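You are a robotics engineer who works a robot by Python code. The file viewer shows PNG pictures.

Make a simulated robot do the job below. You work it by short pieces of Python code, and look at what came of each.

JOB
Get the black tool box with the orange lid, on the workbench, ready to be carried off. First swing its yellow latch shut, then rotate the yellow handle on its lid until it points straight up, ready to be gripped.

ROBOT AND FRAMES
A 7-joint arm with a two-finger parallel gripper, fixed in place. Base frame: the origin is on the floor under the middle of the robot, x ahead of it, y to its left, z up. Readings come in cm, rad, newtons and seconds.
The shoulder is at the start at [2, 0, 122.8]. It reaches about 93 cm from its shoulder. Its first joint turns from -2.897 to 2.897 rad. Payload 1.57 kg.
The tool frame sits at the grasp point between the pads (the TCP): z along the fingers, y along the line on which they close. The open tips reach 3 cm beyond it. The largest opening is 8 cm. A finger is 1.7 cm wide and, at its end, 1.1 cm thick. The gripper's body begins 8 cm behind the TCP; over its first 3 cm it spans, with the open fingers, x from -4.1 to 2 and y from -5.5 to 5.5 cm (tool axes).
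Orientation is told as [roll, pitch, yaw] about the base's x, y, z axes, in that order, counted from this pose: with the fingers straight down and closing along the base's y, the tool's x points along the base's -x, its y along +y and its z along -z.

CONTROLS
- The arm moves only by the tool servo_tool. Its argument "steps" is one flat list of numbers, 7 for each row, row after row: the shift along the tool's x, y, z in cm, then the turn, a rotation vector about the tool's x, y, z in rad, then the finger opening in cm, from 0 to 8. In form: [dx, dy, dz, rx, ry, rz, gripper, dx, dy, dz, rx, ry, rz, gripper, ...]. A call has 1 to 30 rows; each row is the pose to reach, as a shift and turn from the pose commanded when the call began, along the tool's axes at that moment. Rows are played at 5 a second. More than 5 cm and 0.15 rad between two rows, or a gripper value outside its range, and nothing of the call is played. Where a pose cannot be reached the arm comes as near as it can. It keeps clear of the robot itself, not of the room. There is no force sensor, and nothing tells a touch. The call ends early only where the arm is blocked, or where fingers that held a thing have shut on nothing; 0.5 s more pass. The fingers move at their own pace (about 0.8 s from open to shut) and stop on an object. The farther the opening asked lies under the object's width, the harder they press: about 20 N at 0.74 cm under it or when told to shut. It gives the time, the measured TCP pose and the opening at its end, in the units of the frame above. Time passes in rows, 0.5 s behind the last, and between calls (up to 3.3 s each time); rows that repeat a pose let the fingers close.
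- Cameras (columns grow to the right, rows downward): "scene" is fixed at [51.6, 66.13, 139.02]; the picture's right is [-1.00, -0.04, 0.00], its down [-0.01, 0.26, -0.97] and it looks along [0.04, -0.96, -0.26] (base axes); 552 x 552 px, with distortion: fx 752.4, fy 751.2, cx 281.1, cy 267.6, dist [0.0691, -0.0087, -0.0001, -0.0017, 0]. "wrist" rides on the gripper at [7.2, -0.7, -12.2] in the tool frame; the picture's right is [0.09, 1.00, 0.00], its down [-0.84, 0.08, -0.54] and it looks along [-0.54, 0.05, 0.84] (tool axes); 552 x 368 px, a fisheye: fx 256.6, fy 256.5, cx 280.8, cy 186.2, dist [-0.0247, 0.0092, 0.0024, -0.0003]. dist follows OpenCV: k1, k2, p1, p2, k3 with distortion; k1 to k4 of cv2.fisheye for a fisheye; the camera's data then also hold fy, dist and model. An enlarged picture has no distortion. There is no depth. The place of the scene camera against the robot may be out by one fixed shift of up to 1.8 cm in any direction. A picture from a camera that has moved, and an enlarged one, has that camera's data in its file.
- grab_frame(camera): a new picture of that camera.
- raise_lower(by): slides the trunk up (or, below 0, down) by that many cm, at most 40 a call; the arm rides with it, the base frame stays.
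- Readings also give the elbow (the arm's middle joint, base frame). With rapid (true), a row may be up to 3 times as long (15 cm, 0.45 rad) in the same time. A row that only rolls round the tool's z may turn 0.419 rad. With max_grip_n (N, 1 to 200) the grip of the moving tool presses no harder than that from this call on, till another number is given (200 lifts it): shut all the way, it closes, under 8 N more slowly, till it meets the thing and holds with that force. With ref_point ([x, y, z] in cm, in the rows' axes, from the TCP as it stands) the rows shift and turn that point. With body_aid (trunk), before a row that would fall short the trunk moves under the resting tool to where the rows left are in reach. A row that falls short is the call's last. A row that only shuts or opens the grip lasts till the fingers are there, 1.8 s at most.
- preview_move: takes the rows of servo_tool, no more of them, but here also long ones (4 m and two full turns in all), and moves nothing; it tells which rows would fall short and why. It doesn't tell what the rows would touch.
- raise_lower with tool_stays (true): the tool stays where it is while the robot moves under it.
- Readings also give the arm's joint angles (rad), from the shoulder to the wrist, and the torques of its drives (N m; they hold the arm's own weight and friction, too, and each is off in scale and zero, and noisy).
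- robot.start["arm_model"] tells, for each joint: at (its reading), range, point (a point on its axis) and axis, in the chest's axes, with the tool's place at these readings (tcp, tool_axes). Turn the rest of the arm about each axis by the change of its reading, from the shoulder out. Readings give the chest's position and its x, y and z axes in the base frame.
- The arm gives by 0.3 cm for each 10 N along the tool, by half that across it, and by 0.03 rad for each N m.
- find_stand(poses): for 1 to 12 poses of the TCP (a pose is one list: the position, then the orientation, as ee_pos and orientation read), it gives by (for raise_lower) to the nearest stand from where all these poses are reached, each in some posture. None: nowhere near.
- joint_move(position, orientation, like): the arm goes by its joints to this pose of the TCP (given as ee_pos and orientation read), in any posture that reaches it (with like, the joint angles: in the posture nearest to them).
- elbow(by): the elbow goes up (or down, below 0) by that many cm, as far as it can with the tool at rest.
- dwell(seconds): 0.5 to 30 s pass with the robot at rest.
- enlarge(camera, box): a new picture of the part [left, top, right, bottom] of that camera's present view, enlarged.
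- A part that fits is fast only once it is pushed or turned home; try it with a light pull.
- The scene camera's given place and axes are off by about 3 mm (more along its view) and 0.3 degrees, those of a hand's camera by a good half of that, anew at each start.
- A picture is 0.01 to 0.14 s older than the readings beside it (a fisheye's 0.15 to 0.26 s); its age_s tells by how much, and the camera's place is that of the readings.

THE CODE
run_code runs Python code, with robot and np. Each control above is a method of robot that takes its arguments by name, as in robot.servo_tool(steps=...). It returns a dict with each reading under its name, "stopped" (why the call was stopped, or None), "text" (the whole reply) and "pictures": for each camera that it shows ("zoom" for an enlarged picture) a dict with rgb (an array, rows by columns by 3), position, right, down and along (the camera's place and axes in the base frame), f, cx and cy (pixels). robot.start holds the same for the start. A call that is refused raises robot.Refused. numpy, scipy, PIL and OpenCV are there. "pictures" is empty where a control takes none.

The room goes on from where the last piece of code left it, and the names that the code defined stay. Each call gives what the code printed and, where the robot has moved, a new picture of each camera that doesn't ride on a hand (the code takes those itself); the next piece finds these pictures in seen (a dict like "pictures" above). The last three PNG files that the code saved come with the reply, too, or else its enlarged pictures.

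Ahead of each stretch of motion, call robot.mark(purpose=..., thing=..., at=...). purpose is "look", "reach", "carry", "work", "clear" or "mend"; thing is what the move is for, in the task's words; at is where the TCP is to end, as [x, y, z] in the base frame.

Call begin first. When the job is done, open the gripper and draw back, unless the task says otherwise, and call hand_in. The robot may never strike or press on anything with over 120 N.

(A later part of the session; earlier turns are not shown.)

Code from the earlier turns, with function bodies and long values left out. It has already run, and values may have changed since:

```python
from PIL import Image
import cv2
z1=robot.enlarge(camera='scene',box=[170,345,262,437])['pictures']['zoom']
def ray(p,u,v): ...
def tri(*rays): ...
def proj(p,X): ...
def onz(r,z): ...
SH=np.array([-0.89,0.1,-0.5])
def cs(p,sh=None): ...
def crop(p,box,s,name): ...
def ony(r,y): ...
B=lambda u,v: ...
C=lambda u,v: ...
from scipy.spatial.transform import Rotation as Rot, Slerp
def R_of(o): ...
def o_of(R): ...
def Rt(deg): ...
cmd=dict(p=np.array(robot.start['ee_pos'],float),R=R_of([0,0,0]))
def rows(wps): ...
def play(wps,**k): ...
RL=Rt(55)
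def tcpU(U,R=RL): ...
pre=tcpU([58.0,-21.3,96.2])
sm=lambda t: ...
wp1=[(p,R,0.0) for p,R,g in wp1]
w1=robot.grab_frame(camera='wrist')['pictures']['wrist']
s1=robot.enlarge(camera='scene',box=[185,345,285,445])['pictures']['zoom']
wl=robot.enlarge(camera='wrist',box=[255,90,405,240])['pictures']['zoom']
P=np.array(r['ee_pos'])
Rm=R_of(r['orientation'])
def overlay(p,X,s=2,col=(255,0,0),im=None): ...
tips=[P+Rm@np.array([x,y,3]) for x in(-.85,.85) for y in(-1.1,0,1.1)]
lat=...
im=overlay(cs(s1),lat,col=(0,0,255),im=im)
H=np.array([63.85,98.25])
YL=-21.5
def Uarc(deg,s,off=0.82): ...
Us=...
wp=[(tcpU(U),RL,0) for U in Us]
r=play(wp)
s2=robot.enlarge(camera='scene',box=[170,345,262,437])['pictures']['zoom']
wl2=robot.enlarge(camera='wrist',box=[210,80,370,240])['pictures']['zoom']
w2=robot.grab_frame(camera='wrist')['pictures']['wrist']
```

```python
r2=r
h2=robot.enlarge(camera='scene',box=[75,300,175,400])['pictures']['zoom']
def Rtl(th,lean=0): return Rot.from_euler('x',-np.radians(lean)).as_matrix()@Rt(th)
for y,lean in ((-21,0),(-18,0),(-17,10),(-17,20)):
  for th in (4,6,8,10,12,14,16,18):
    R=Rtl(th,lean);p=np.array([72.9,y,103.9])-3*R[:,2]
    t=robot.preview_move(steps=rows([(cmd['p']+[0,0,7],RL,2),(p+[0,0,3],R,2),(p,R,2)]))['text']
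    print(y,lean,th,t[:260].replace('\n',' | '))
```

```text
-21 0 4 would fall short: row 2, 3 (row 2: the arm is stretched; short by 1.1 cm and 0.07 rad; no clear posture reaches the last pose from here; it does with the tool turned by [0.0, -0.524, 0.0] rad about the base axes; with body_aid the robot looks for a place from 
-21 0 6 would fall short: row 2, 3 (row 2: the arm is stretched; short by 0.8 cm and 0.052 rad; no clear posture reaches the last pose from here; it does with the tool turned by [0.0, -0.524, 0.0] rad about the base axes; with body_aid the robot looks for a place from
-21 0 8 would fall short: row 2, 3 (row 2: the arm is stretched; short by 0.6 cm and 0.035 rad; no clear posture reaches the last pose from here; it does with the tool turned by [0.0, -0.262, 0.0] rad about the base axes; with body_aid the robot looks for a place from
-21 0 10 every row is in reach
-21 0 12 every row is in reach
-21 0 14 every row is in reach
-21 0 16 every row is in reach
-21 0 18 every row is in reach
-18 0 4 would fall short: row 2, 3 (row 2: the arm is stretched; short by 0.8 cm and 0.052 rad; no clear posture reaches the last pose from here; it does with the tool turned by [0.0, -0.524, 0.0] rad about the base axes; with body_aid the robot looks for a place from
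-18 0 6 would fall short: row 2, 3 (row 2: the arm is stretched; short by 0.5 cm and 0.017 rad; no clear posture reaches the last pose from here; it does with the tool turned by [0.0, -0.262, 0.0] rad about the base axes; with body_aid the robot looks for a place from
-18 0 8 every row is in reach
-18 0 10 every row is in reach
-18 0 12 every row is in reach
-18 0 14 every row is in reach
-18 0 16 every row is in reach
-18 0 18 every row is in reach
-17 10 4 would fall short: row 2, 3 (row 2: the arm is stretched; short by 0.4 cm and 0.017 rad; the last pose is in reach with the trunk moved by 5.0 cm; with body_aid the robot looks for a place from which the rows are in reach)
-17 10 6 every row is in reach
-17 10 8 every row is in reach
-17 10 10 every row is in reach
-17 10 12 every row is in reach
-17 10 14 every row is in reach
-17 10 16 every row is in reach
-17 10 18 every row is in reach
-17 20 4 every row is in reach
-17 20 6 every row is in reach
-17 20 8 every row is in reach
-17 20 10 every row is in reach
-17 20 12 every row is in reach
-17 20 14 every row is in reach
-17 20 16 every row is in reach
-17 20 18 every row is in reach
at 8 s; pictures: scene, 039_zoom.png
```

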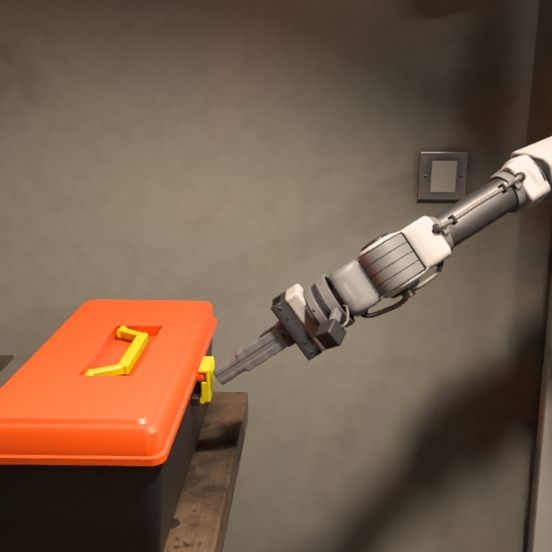

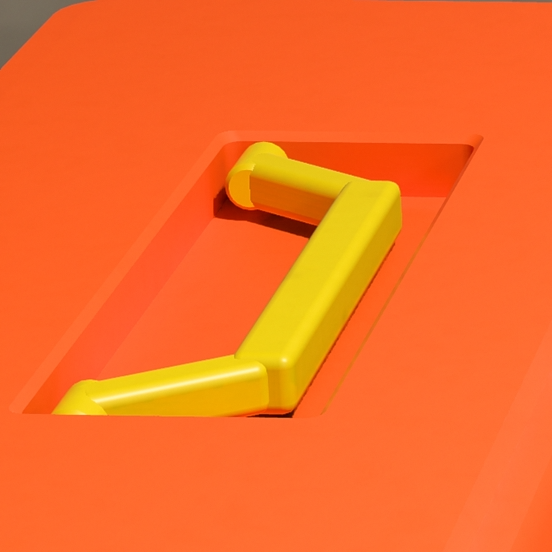

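```python
from math import comb
def bez(P,s):
    P=np.array(P,float);n=len(P)-1;return sum(comb(n,k)*s**k*(1-s)**(n-k)*P[k] for k in range(n+1))
TH=12;YH=-19.0;G=2.0
def tcpL(L,R,g): return np.array(L,float)-3*R[:,2]+g/2*R[:,1]
RH=Rt(TH)
pe=tcpL([71.95,YH,105.6],RH,G)
t0=cmd['p']+3*RL[:,2];t1=pe+3*RH[:,2]
CP=[t0,t0+[-3.2,0,2.5],[60.5,-21,111],[71.5,YH,109.5],t1]
N=16;wp=[]
for i in range(1,N+1):
    s=sm(i/N);R=Rt(55+(TH-55)*sm(s)*0.5+(TH-55)*s*0.5);t=bez(CP,s);wp.append((t-3*R[:,2],R,0 if i<7 else G));print(i,t)
print(robot.preview_move(steps=rows(wp))['text'])
robot.mark(purpose='reach',thing='yellow handle',at=[float(v) for v in pe])
r=play(wp);r3=r
w3=robot.grab_frame(camera='wrist')['pictures']['wrist']
s3=robot.enlarge(camera='scene',box=[83,295,175,387])['pictures']['zoom']
l3=robot.enlarge(camera='scene',box=[170,345,262,437])['pictures']['zoom']
wl3=robot.enlarge(camera='wrist',box=[225,90,365,230])['pictures']['zoom']
Image.fromarray(w3['rgb']).resize((1104,736),Image.LANCZOS).save('a.png')
Image.fromarray(np.hstack([s3['rgb'],l3['rgb']])).save('b.png');Image.fromarray(wl3['rgb']).resize((1104,1104),Image.BICUBIC).save('c.png')
```

```text
1 [ 62.35 -21.5  100.89]
2 [ 61.99 -21.49 101.26]
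3 [ 61.55 -21.47 101.92]
4 [ 61.2  -21.41 102.89]
5 [ 61.14 -21.3  104.12]
6 [ 61.52 -21.12 105.46]
7 [ 62.43 -20.86 106.73]
8 [ 63.85 -20.53 107.73]
9 [ 65.64 -20.17 108.33]
10 [ 67.58 -19.8  108.49]
11 [ 69.41 -19.48 108.24]
12 [ 70.91 -19.24 107.7 ]
13 [ 71.97 -19.09 107.04]
14 [ 72.58 -19.02 106.42]
15 [ 72.86 -19.   105.97]
16 [ 72.93 -19.   105.81]
every row is in reach
t: 12.0
ee_pos: [72.52, -18.94, 108.68]
orientation: [0.215, 0.005, -1.571]
width: 1.99
joint angles: [0.539, 1.312, 1.089, 0.599, 2.119, -1.318, -1.588]
joint torques: [1.99, -20.6, 3.3, -3.65, -0.07, 0.32, -0.07]
elbow: [33.79, -15.65, 130.18]
joints allow a turn about the tool's z of: [4.712, -1.396]
trunk travel left (down, up): [-40.8, 7.2]
chest position: [0.05, -0.01, 122.62]
chest axes: [[1.0, 0.0, 0.0], [0.0, 1.0, 0.0], [0.0, 0.0, 1.0]]
cmd [ 72.3  -19.   108.74] [0.209, 0.0, -1.571]
at 12 s; pictures: scene, a.png, b.png, c.png
```

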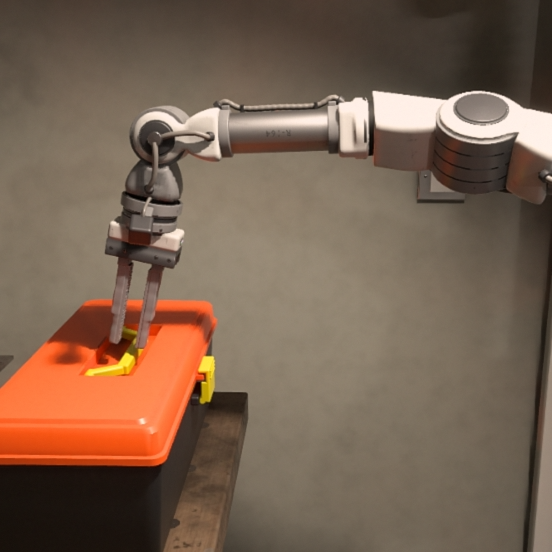

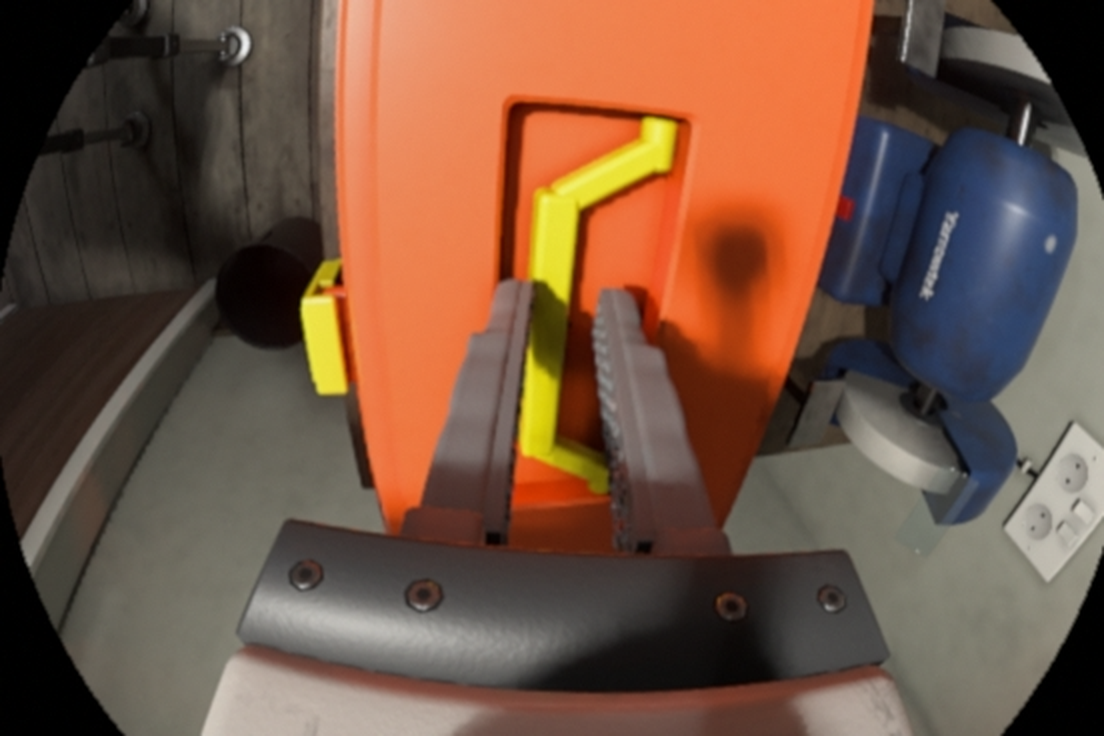

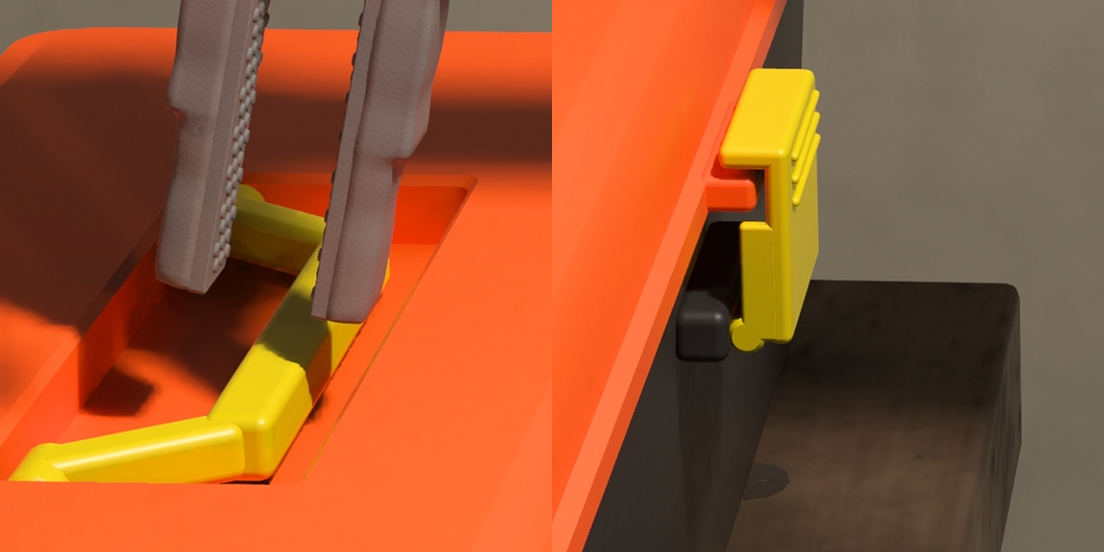

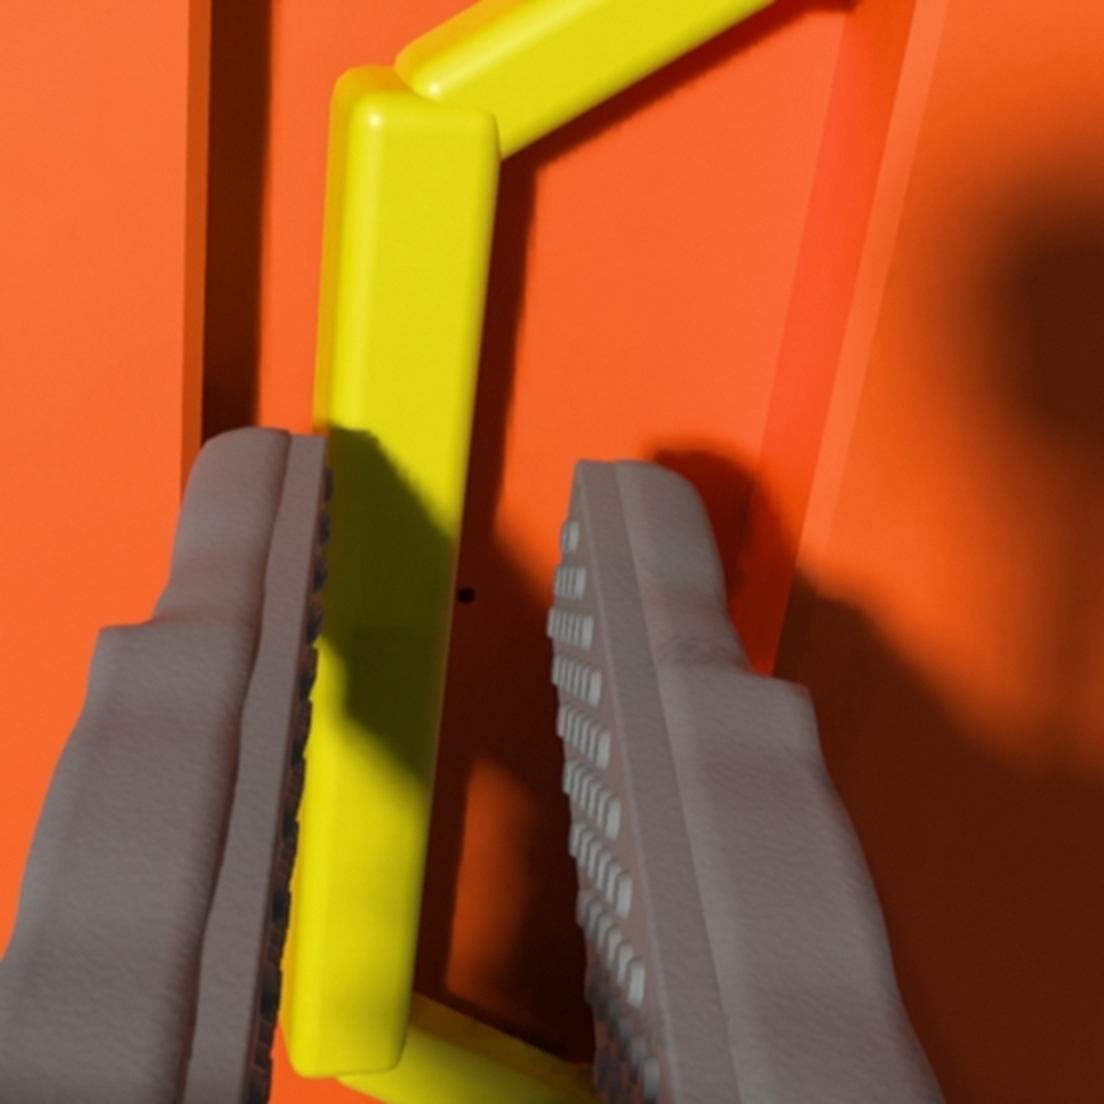

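```python
S3=cs(s3)
W=lambda u,v:ray(wl3,(u+.5)/2-.5,(v+.5)/2-.5)
for n,a,b in(('L',(311,316),(325,436)),('Lout',(363,322),(208,440)),('Uin',(205,293),(579,461)),('barcorner',(260,421),(372,112)),('barinner',(208,418),(494,122))):
    print(n,*tri(ray(S3,*a),W(*b)))
P=np.array(r['ee_pos']);Rm=R_of(r['orientation'])
print('model L',P+Rm@[.8,-1,3],'U',P+Rm@[.8,1,3], proj(wl3,[P+Rm@[.8,-1,3],P+Rm@[.8,1,3]])*2+.5)
def xz(r1,r2):
    (o1,d1),(o2,d2)=r1,r2;i=[0,2]
    t=np.linalg.solve(np.array([d1[i],-d2[i]]).T,o2[i]-o1[i]);return o1[i]+t[0]*d1[i]
print('bar rear top',xz(ray(S3,260,335),W(479,330)))
print('bar front bottom',xz(ray(S3,340,360),W(318,330)))
print('bevel outer',xz(ray(S3,346,406),W(184,330)))
print('bevel inner', onz(W(204,330),104.45))
wl3b=robot.enlarge(camera='wrist',box=[240,20,360,140])['pictures']['zoom']
Image.fromarray(wl3b['rgb']).resize((1104,1104),Image.BICUBIC).save('a.png')
crop(s3,(140,230,440,500),4,'b.png')
```

```text
L [ 71.97 -17.94 105.77] [array([0.16, 0.03, 0.02]), array([-0.16, -0.03, -0.02])]
Lout [ 70.97 -18.06 105.59] [array([0.18, 0.04, 0.  ]), array([-0.18, -0.04, -0.  ])]
Uin [ 74.1  -17.94 106.26] [array([0.17, 0.03, 0.05]), array([-0.17, -0.03, -0.05])]
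barcorner [ 72.46 -15.51 104.51] [array([0.14, 0.03, 0.02]), array([-0.14, -0.03, -0.02])]
barinner [ 73.51 -15.54 104.56] [array([0.16, 0.03, 0.04]), array([-0.16, -0.03, -0.04])]
model L [ 72.18 -18.12 105.54] U [ 74.14 -18.13 105.97] [[324.69 448.55]
 [550.67 468.17]]
bar rear top [ 73.99 103.63]
bar front bottom [ 72.59 102.65]
bevel outer [ 71.1  103.99]
bevel inner [ 71.23 -17.46 104.45]
at 12 s; pictures: a.png, b.png
```

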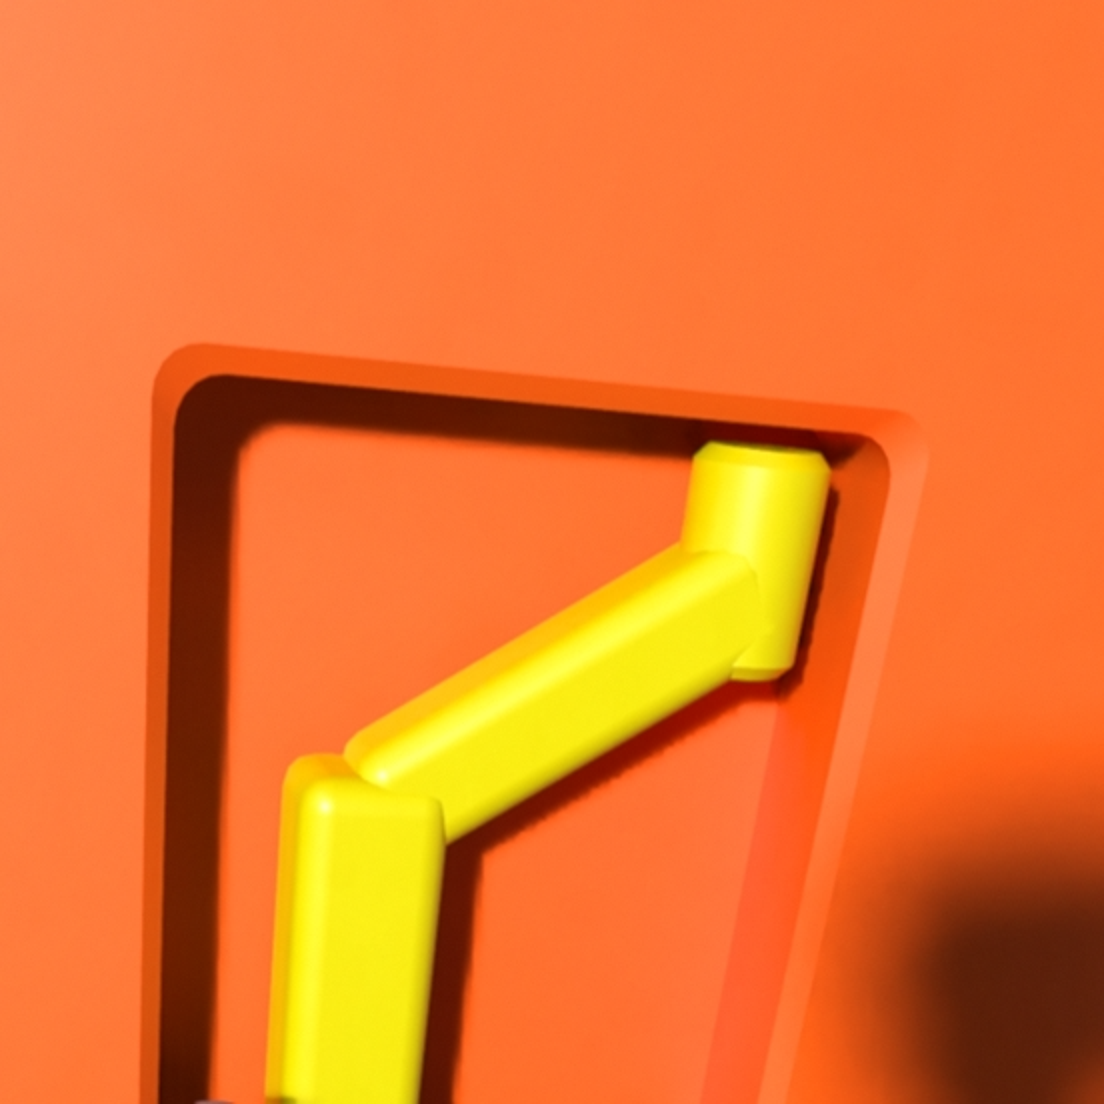

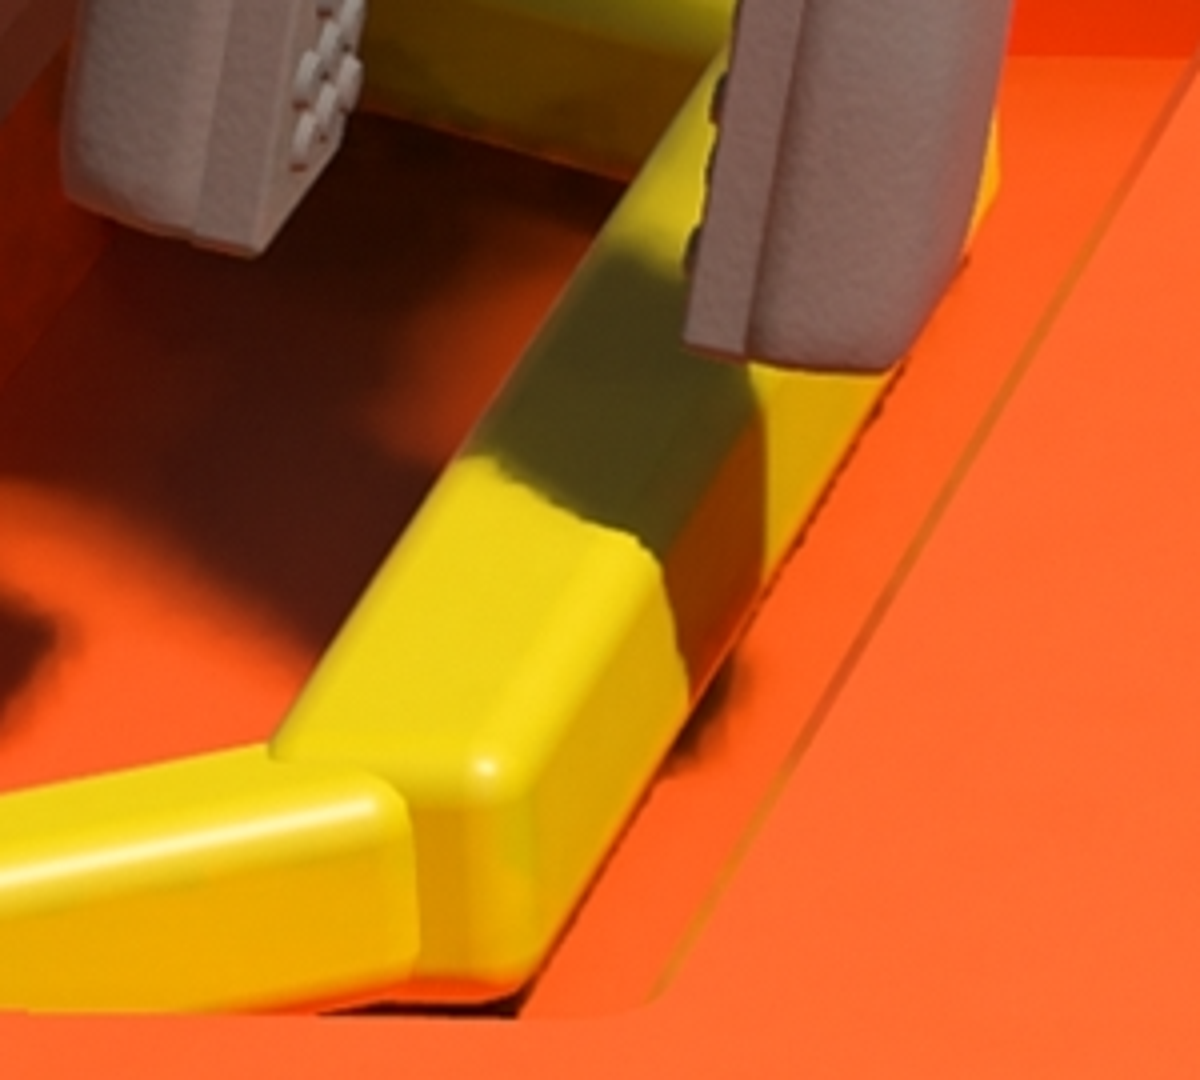

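```python
SH3=SH+np.array([0.32,0.06,0.05]);S3=cs(s3,SH3)
for n,a,b in(('L',(311,316),(325,436)),('Lout',(364,321),(208,440)),('Uin',(205,293),(579,461)),('barcorner',(261,421),(374,116)),('barinner',(208,418),(494,122))):
    print(n,*tri(ray(S3,*a),W(*b)))
print('bar rear top',xz(ray(S3,260,335),W(479,330)))
print('bar front bottom',xz(ray(S3,340,361),W(318,330)))
print('bevel outer',xz(ray(S3,346,406),W(184,330)))
print('bevel inner', onz(W(204,330),104.5),'outer',onz(W(184,330),104.78))
print('bar front',onz(W(318,330),103.55),onz(W(335,330),104.35),'rear',onz(W(479,330),104.45))
print('bar front far',onz(W(283,1000),103.55),'rear far',onz(W(412,1000),104.45))
Wb=lambda u,v:ray(wl3b,(u+.5)/2-.5,(v+.5)/2-.5)
print('pivot',onz(Wb(758,500),104.0))
H2=cs(h2,SH3)
print('pivot far',ony(ray(H2,247,188),-27.5))
print('lid top far',[ony(ray(H2,*uv),-29.2) for uv in((350,133),(350,142),(420,197))])
```

```text
L [ 72.12 -17.89 105.81] [array([0., 0., 0.]), array([-0., -0., -0.])]
Lout [ 71.11 -17.99 105.68] [array([0.03, 0.01, 0.  ]), array([-0.03, -0.01, -0.  ])]
Uin [ 74.27 -17.93 106.25] [array([0.02, 0.  , 0.  ]), array([-0.02, -0.  , -0.  ])]
barcorner [ 72.62 -15.52 104.52] [array([-0., -0., -0.]), array([0., 0., 0.])]
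barinner [ 73.67 -15.52 104.57] [array([-0., -0., -0.]), array([0., 0., 0.])]
bar rear top [ 73.74 104.53]
bar front bottom [ 72.44 103.44]
bevel outer [ 71.02 104.71]
bevel inner [ 71.22 -17.44 104.5 ] outer [ 71.01 -17.34 104.78]
bar front [ 72.42 -17.76 103.55] [ 72.44 -17.47 104.35] rear [ 73.77 -17.42 104.45]
bar front far [ 72.48 -26.08 103.55] rear far [ 73.83 -25.45 104.45]
pivot [ 76.42 -12.91 104.  ]
pivot far [ 76.45 -27.5  103.97]
lid top far [array([ 74.29, -29.2 , 104.81]), array([ 74.3 , -29.2 , 104.58]), array([ 72.63, -29.2 , 103.18])]
at 12 s; pictures: none, as the robot has not moved
```

```python
OFF=np.array([0.26,0,0.22])
def poseM(x,y,z,th,g=G):
    R=Rt(th);return (tcpL(np.array([x,y,z])-OFF,R,g),R,g)
a0=np.array([72.21,-19,105.82,12]);a1=np.array([72.30,-17.3,105.12,8.5])
wp=[poseM(*(a0+(a1-a0)*sm(i/6))) for i in range(1,7)]
print(robot.preview_move(steps=rows(wp))['text'])
robot.mark(purpose='reach',thing='yellow handle',at=[float(v) for v in poseM(72.41,-17.3,104.2,8.5)[0]])
r=play(wp);r4=r
def look():
    s=robot.enlarge(camera='scene',box=[83,295,175,387])['pictures']['zoom']
    w_=robot.enlarge(camera='wrist',box=[225,90,365,230])['pictures']['zoom']
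    Image.fromarray(w_['rgb']).resize((1104,1104),Image.BICUBIC).save('a.png')
    Image.fromarray(s['rgb']).resize((1104,1104),Image.BICUBIC).save('b.png')
    return s,w_
s4,wl4=look()
```

```text
every row is in reach
t: 13.5
ee_pos: [72.66, -17.27, 108.03]
orientation: [0.153, 0.003, -1.573]
width: 1.99
joint angles: [0.433, 1.363, 1.075, 0.424, 2.115, -1.415, -1.632]
joint torques: [0.95, -20.15, 2.87, -3.57, -0.01, 0.09, -0.13]
elbow: [35.61, -12.33, 128.37]
joints allow a turn about the tool's z of: [4.712, -1.396]
trunk travel left (down, up): [-40.8, 7.2]
chest position: [0.03, -0.04, 122.62]
chest axes: [[1.0, 0.0, 0.0002], [0.0, 1.0, 0.0002], [-0.0002, -0.0002, 1.0]]
cmd [ 72.59 -17.3  108.01] [0.148, 0.0, -1.571]
at 13 s; pictures: scene, a.png, b.png
```

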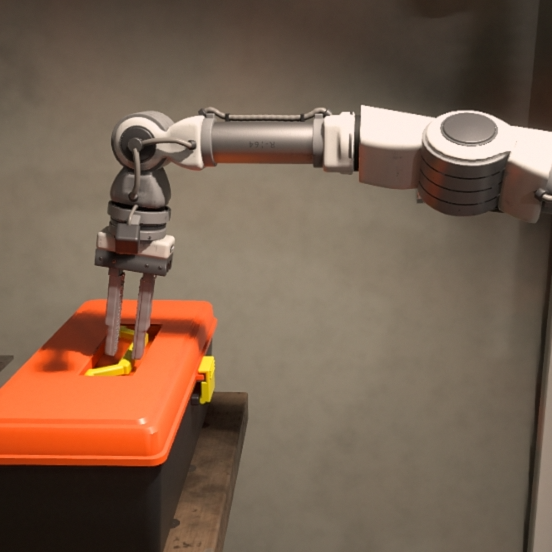

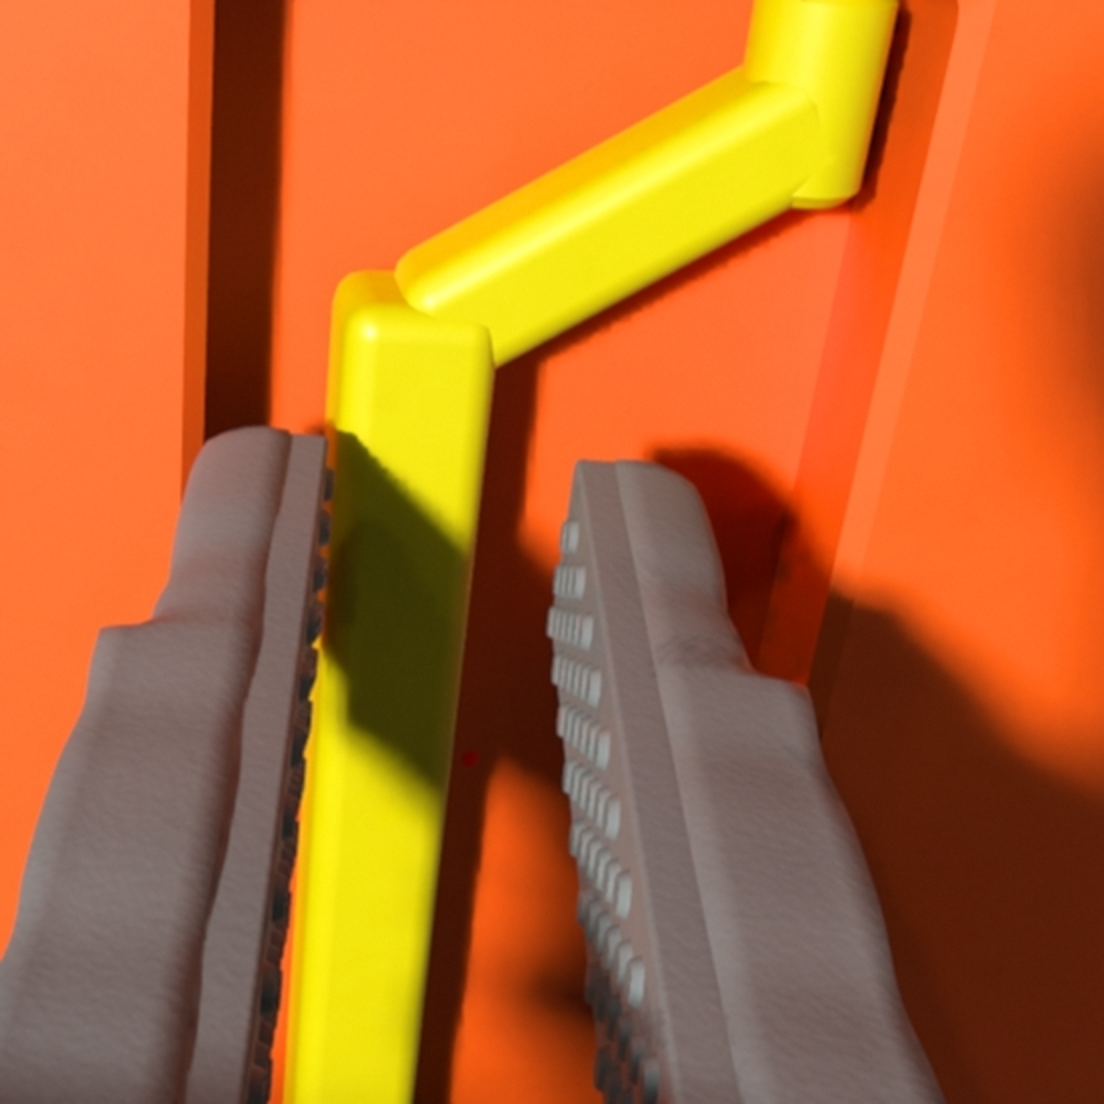

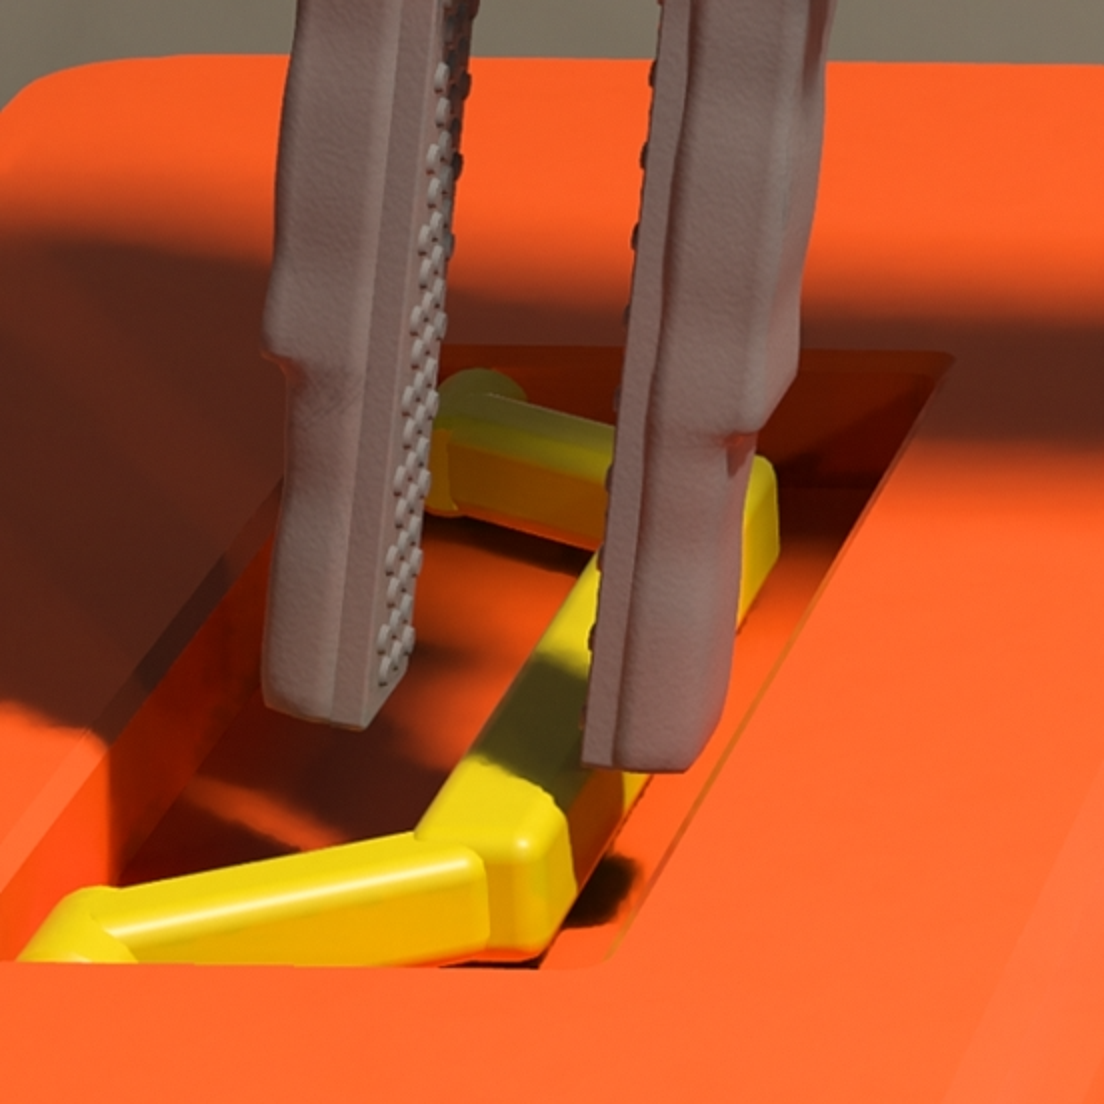

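```python
r2x=lambda p,u,v:ray(p,(u+.5)/2-.5,(v+.5)/2-.5)
S4=cs(s4,SH3)
bc,res=tri(r2x(S4,523,846),r2x(wl4,370,329));print('bar corner',bc,res)
L,res=tri(r2x(S4,582,765),r2x(wl4,325,436));print('L',L,res,'in M',L-bc+[72.62,-15.52,104.52])
print('bar front',onz(r2x(wl4,328,400),103.5),'wall',onz(r2x(wl4,205,400),104.5),'L wrist',onz(r2x(wl4,325,436),L[2]))
```

```text
bar corner [ 72.66 -15.48 104.5 ] [array([0.05, 0.01, 0.  ]), array([-0.05, -0.01, -0.  ])]
L [ 72.25 -16.26 105.04] [array([0.06, 0.01, 0.  ]), array([-0.06, -0.01, -0.  ])] in M [ 72.2  -16.3  105.06]
bar front [ 72.51 -16.53 103.5 ] wall [ 71.29 -16.16 104.5 ] L wrist [ 72.3  -16.25 105.04]
at 13 s; pictures: none, as the robot has not moved
```

```python
YH=-17.3
wp=[poseM(x,YH,z,8.5) for x,z in((72.33,104.9),(72.37,104.6),(72.40,104.35),(72.42,104.18))]
r=play(wp);r5=r
s5,wl5=look()
```

```text
t: 14.7
ee_pos: [72.68, -17.19, 107.08]
orientation: [0.153, 0.003, -1.571]
width: 1.98
joint angles: [0.435, 1.374, 1.075, 0.431, 2.112, -1.4, -1.63]
joint torques: [1.88, -17.94, 2.12, -3.33, -0.09, -0.15, -0.08]
elbow: [35.57, -12.47, 128.13]
joints allow a turn about the tool's z of: [4.712, -1.396]
trunk travel left (down, up): [-40.8, 7.2]
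chest position: [0.04, -0.01, 122.62]
chest axes: [[1.0, 0.0, 0.0002], [0.0, 1.0, -0.0001], [-0.0002, 0.0001, 1.0]]
cmd [ 72.71 -17.3  107.07] [0.148, 0.0, -1.571]
at 15 s; pictures: scene, a.png, b.png
```

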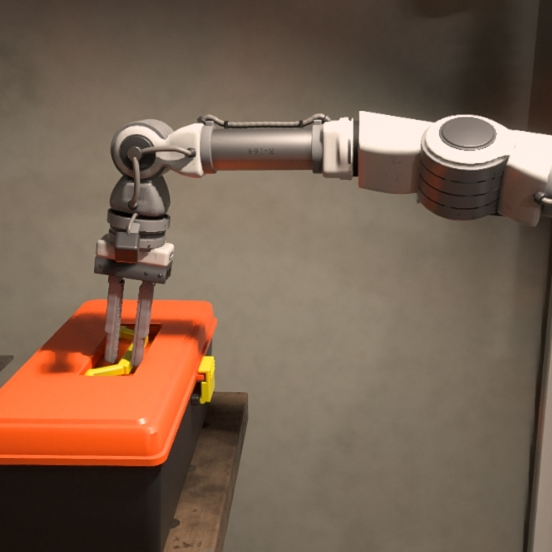

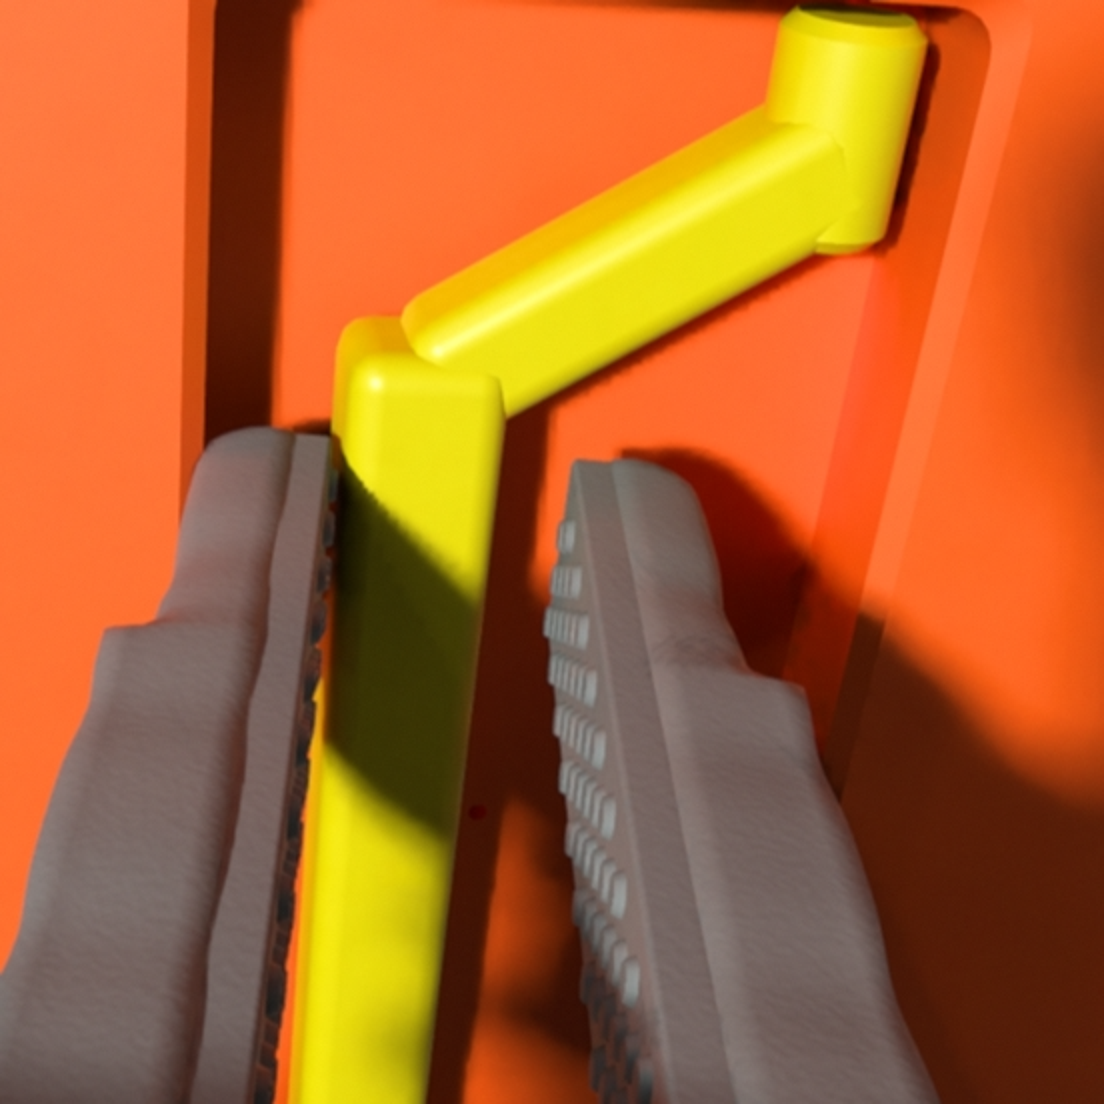

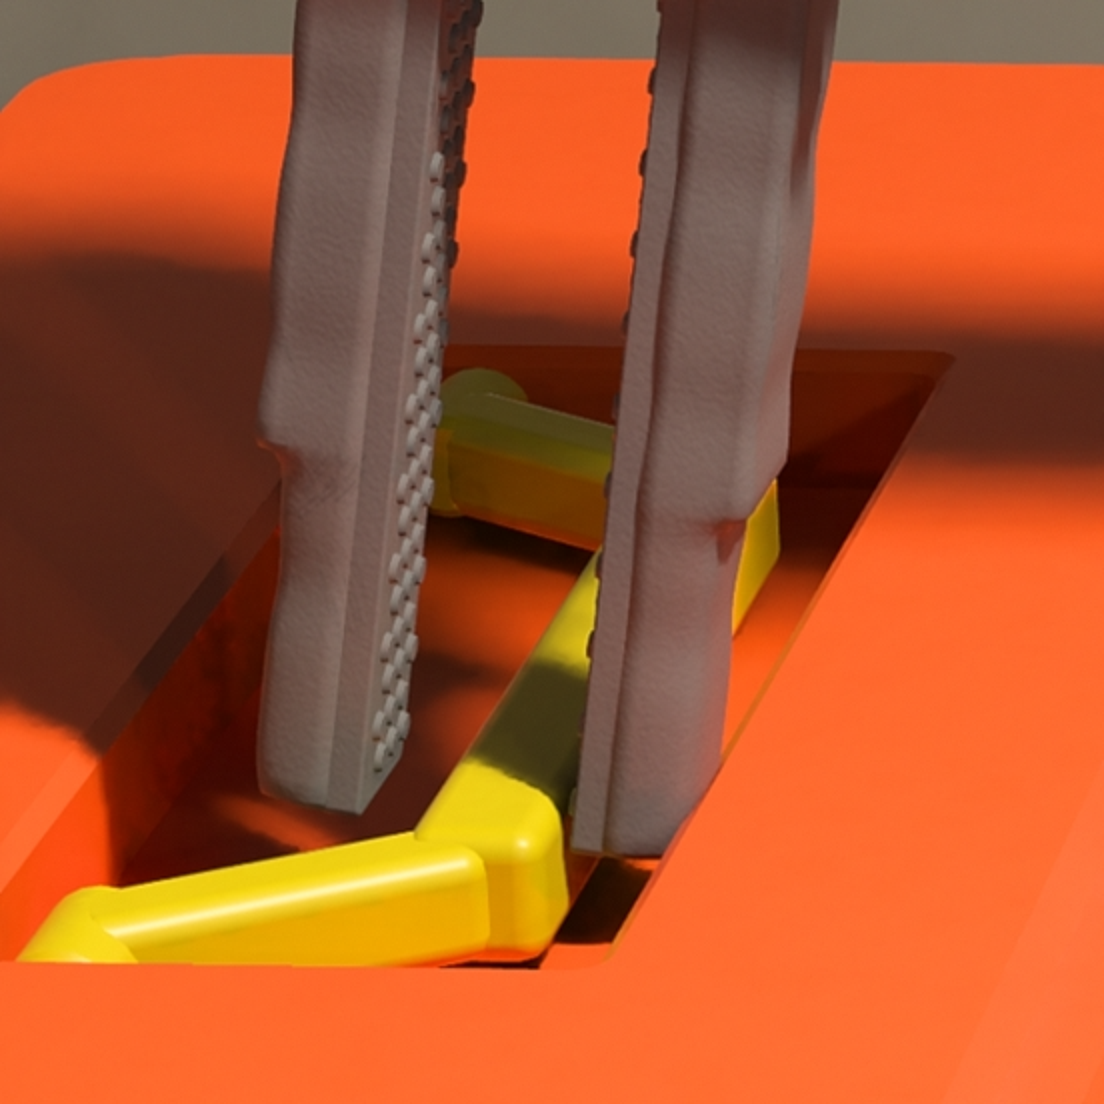

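```python
PV=np.array([76.43,103.98])
wp=[]
for psi in (3,4.5,8,13,19,25,31,37,42,45):
    s=(psi-3)/42;a=np.radians(psi);sl_=0.11+0.19*s
    x=PV[0]+sl_-3.99*np.cos(a);z=PV[1]+3.99*np.sin(a)
    th=8.5+9*max(0,(psi-6)/39)**1.3
    print(psi,round(x,2),round(z,2),round(th,1));wp.append(poseM(x,YH,z,th))
print(robot.preview_move(steps=rows(wp))['text'])
robot.mark(purpose='work',thing='yellow handle',at=[float(v) for v in wp[-1][0]])
r=play(wp);r6=r
s6,wl6=look()
```

```text
3 72.56 104.19 8.5
4.5 72.57 104.29 8.5
8 72.61 104.54 8.7
13 72.7 104.88 9.5
19 72.84 105.28 10.7
25 73.02 105.67 12.0
31 73.25 106.04 13.5
37 73.51 106.38 15.2
42 73.75 106.65 16.6
45 73.91 106.8 17.5
every row is in reach
t: 17.0
ee_pos: [73.73, -17.19, 109.71]
orientation: [0.306, -0.003, -1.572]
width: 2.04
joint angles: [0.581, 1.269, 1.1, 0.744, 2.094, -1.192, -1.494]
joint torques: [-0.47, -18.84, 4.7, -2.98, 0.37, 0.92, 0.0]
elbow: [32.77, -16.7, 131.94]
joints allow a turn about the tool's z of: [4.712, -1.396]
trunk travel left (down, up): [-40.8, 7.2]
chest position: [-0.02, 0.06, 122.66]
chest axes: [[1.0, 0.0, 0.0006], [0.0, 1.0, 0.0003], [-0.0006, -0.0003, 1.0]]
cmd [ 73.7  -17.3  109.74] [0.305, 0.0, -1.571]
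at 17 s; pictures: scene, a.png, b.png
```

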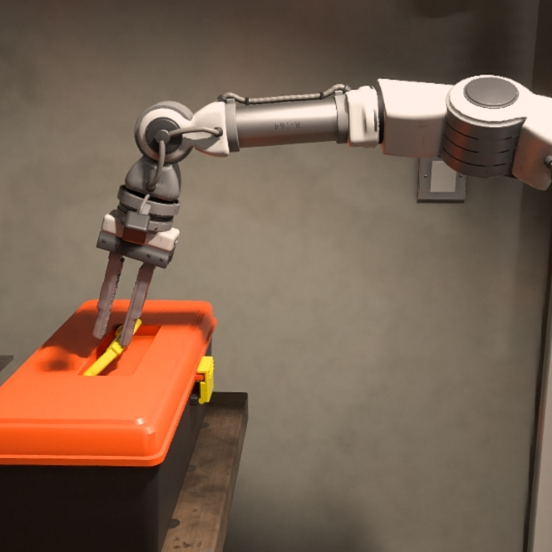

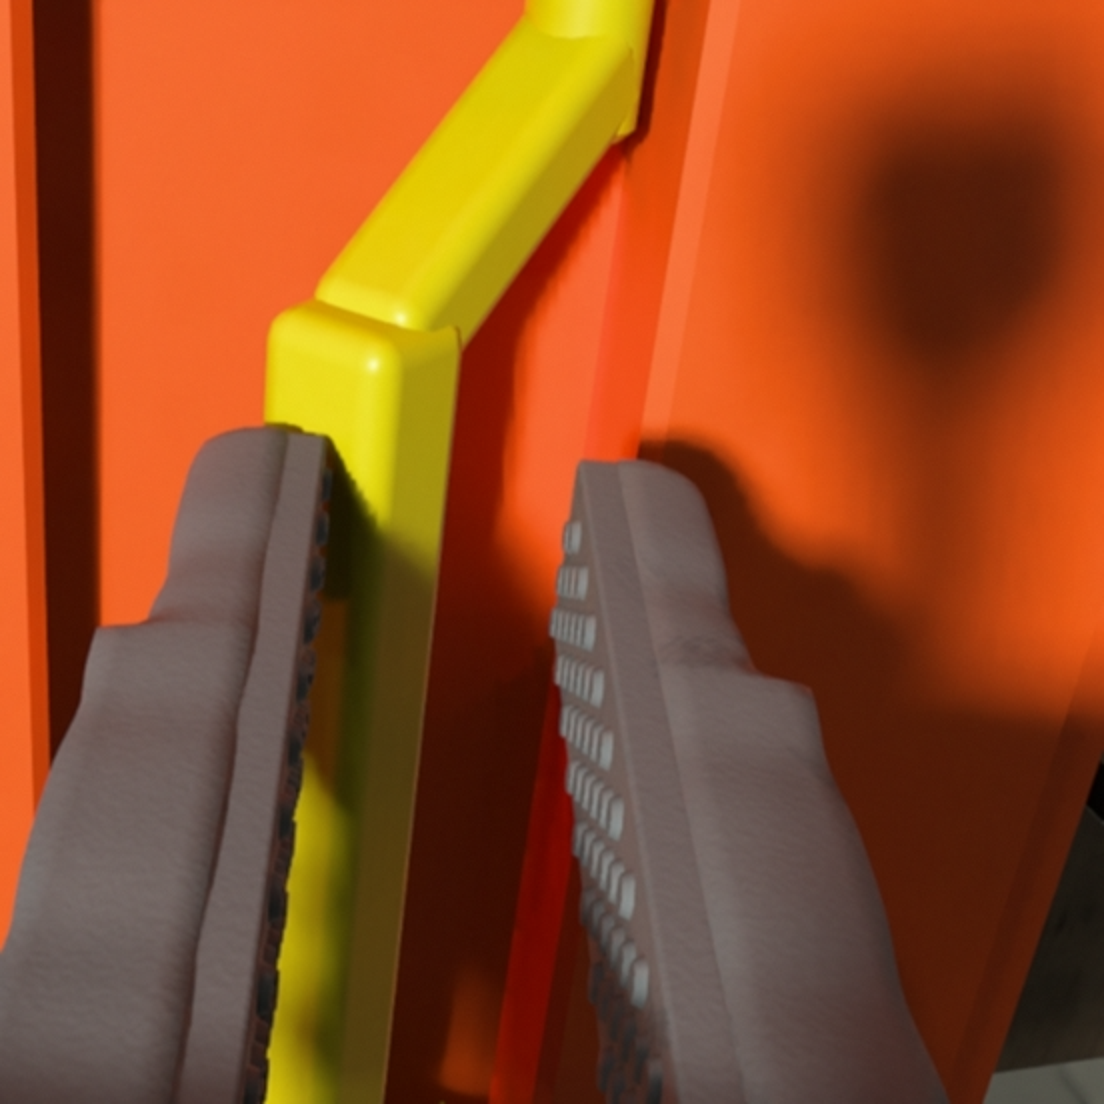

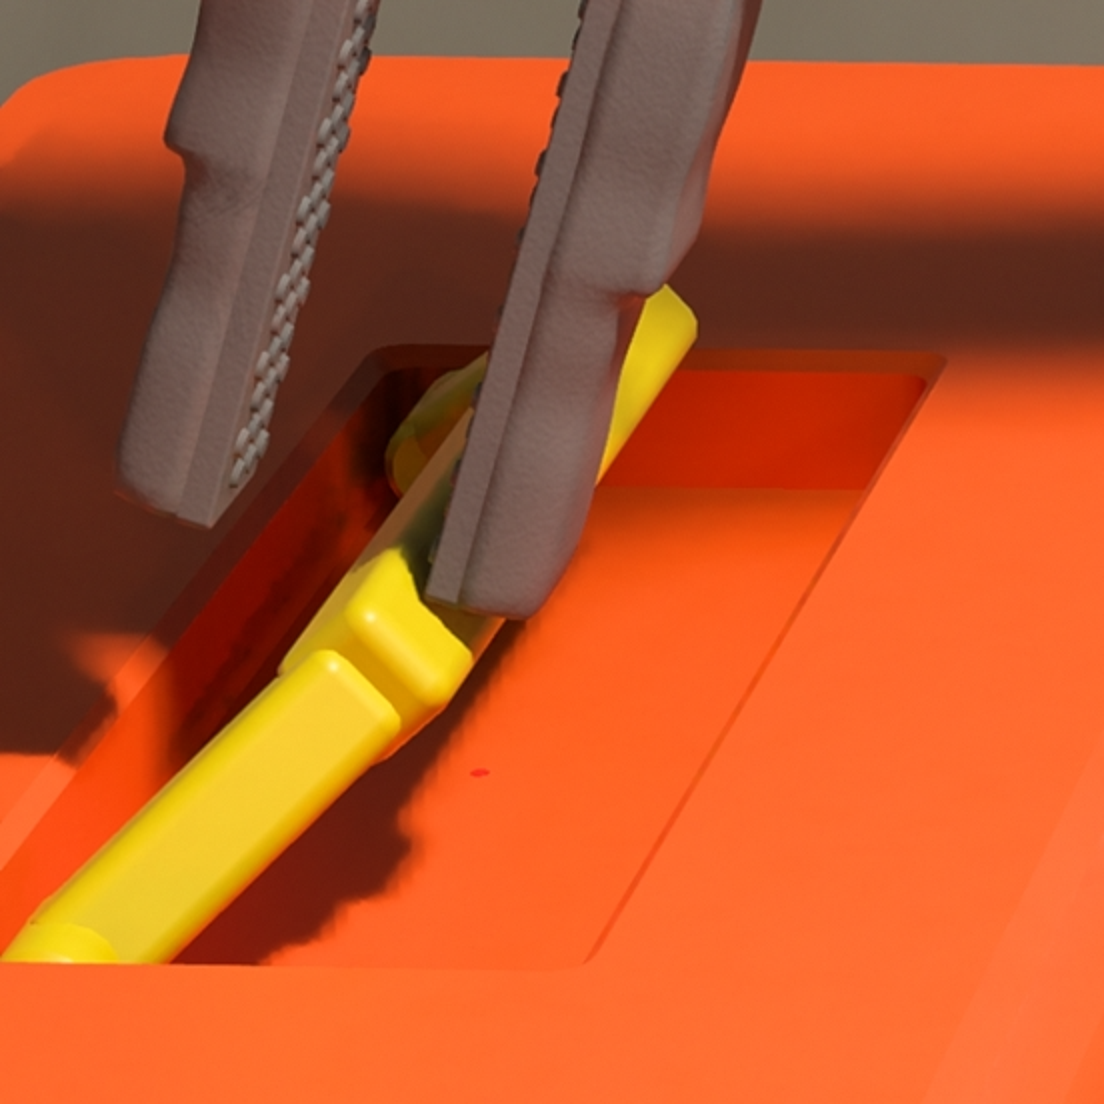

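```python
S6=cs(s6,SH3)
print('recess near front before/after',onz(r2x(S4,609,962),104.75),onz(r2x(S6,588,962),104.75))
print('recess far front before/after',onz(r2x(S4,956,357),104.78),onz(r2x(S6,946,358),104.78))
print('L',*tri(r2x(S6,425,597),r2x(wl6,323,436)))
print('corner',*tri(r2x(S6,367,615),r2x(wl6,374,364)))
def handle_pts(phi,pv,ys=(-15.35,-26.2),dxs=(0,-0.05)):
    f=np.radians(phi);e=np.array([-np.cos(f),0,np.sin(f)]);t=np.array([np.sin(f),0,np.cos(f)])
    return [np.array([pv[0]+dx,y,pv[1]])+rr*e+tt*t for y,dx in zip(ys,dxs) for rr,tt in((4.0,.6),(4.0,-.6),(2.63,-.6),(2.63,.6))]
def draw(p,X,im=None,col=(0,0,255)):
    if im is None: im=np.array(Image.fromarray(p['rgb']).resize((1104,1104),Image.BICUBIC))
    uv=np.round((proj(p,np.array(X))+.5)*2-.5).astype(np.int32)
    for k in range(0,len(X),4): cv2.polylines(im,[uv[k:k+4]],True,col,1,cv2.LINE_AA)
    return im
Image.fromarray(draw(S6,handle_pts(44,(76.62,103.98)))).save('a.png')
Image.fromarray(draw(S4,handle_pts(0,(76.43,103.98),dxs=(0,0.03)))).save('b.png')
```

```text
recess near front before/after [ 70.97 -12.1  104.75] [ 71.16 -12.09 104.75]
recess far front before/after [ 71.   -29.18 104.78] [ 71.1  -29.15 104.78]
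L [ 73.59 -16.1  106.84] [array([-0.02, -0.  , -0.  ]), array([0.02, 0.  , 0.  ])]
corner [ 73.98 -15.44 106.9 ] [array([-0.02, -0.  , -0.01]), array([0.02, 0.  , 0.01])]
at 17 s; pictures: a.png, b.png
```

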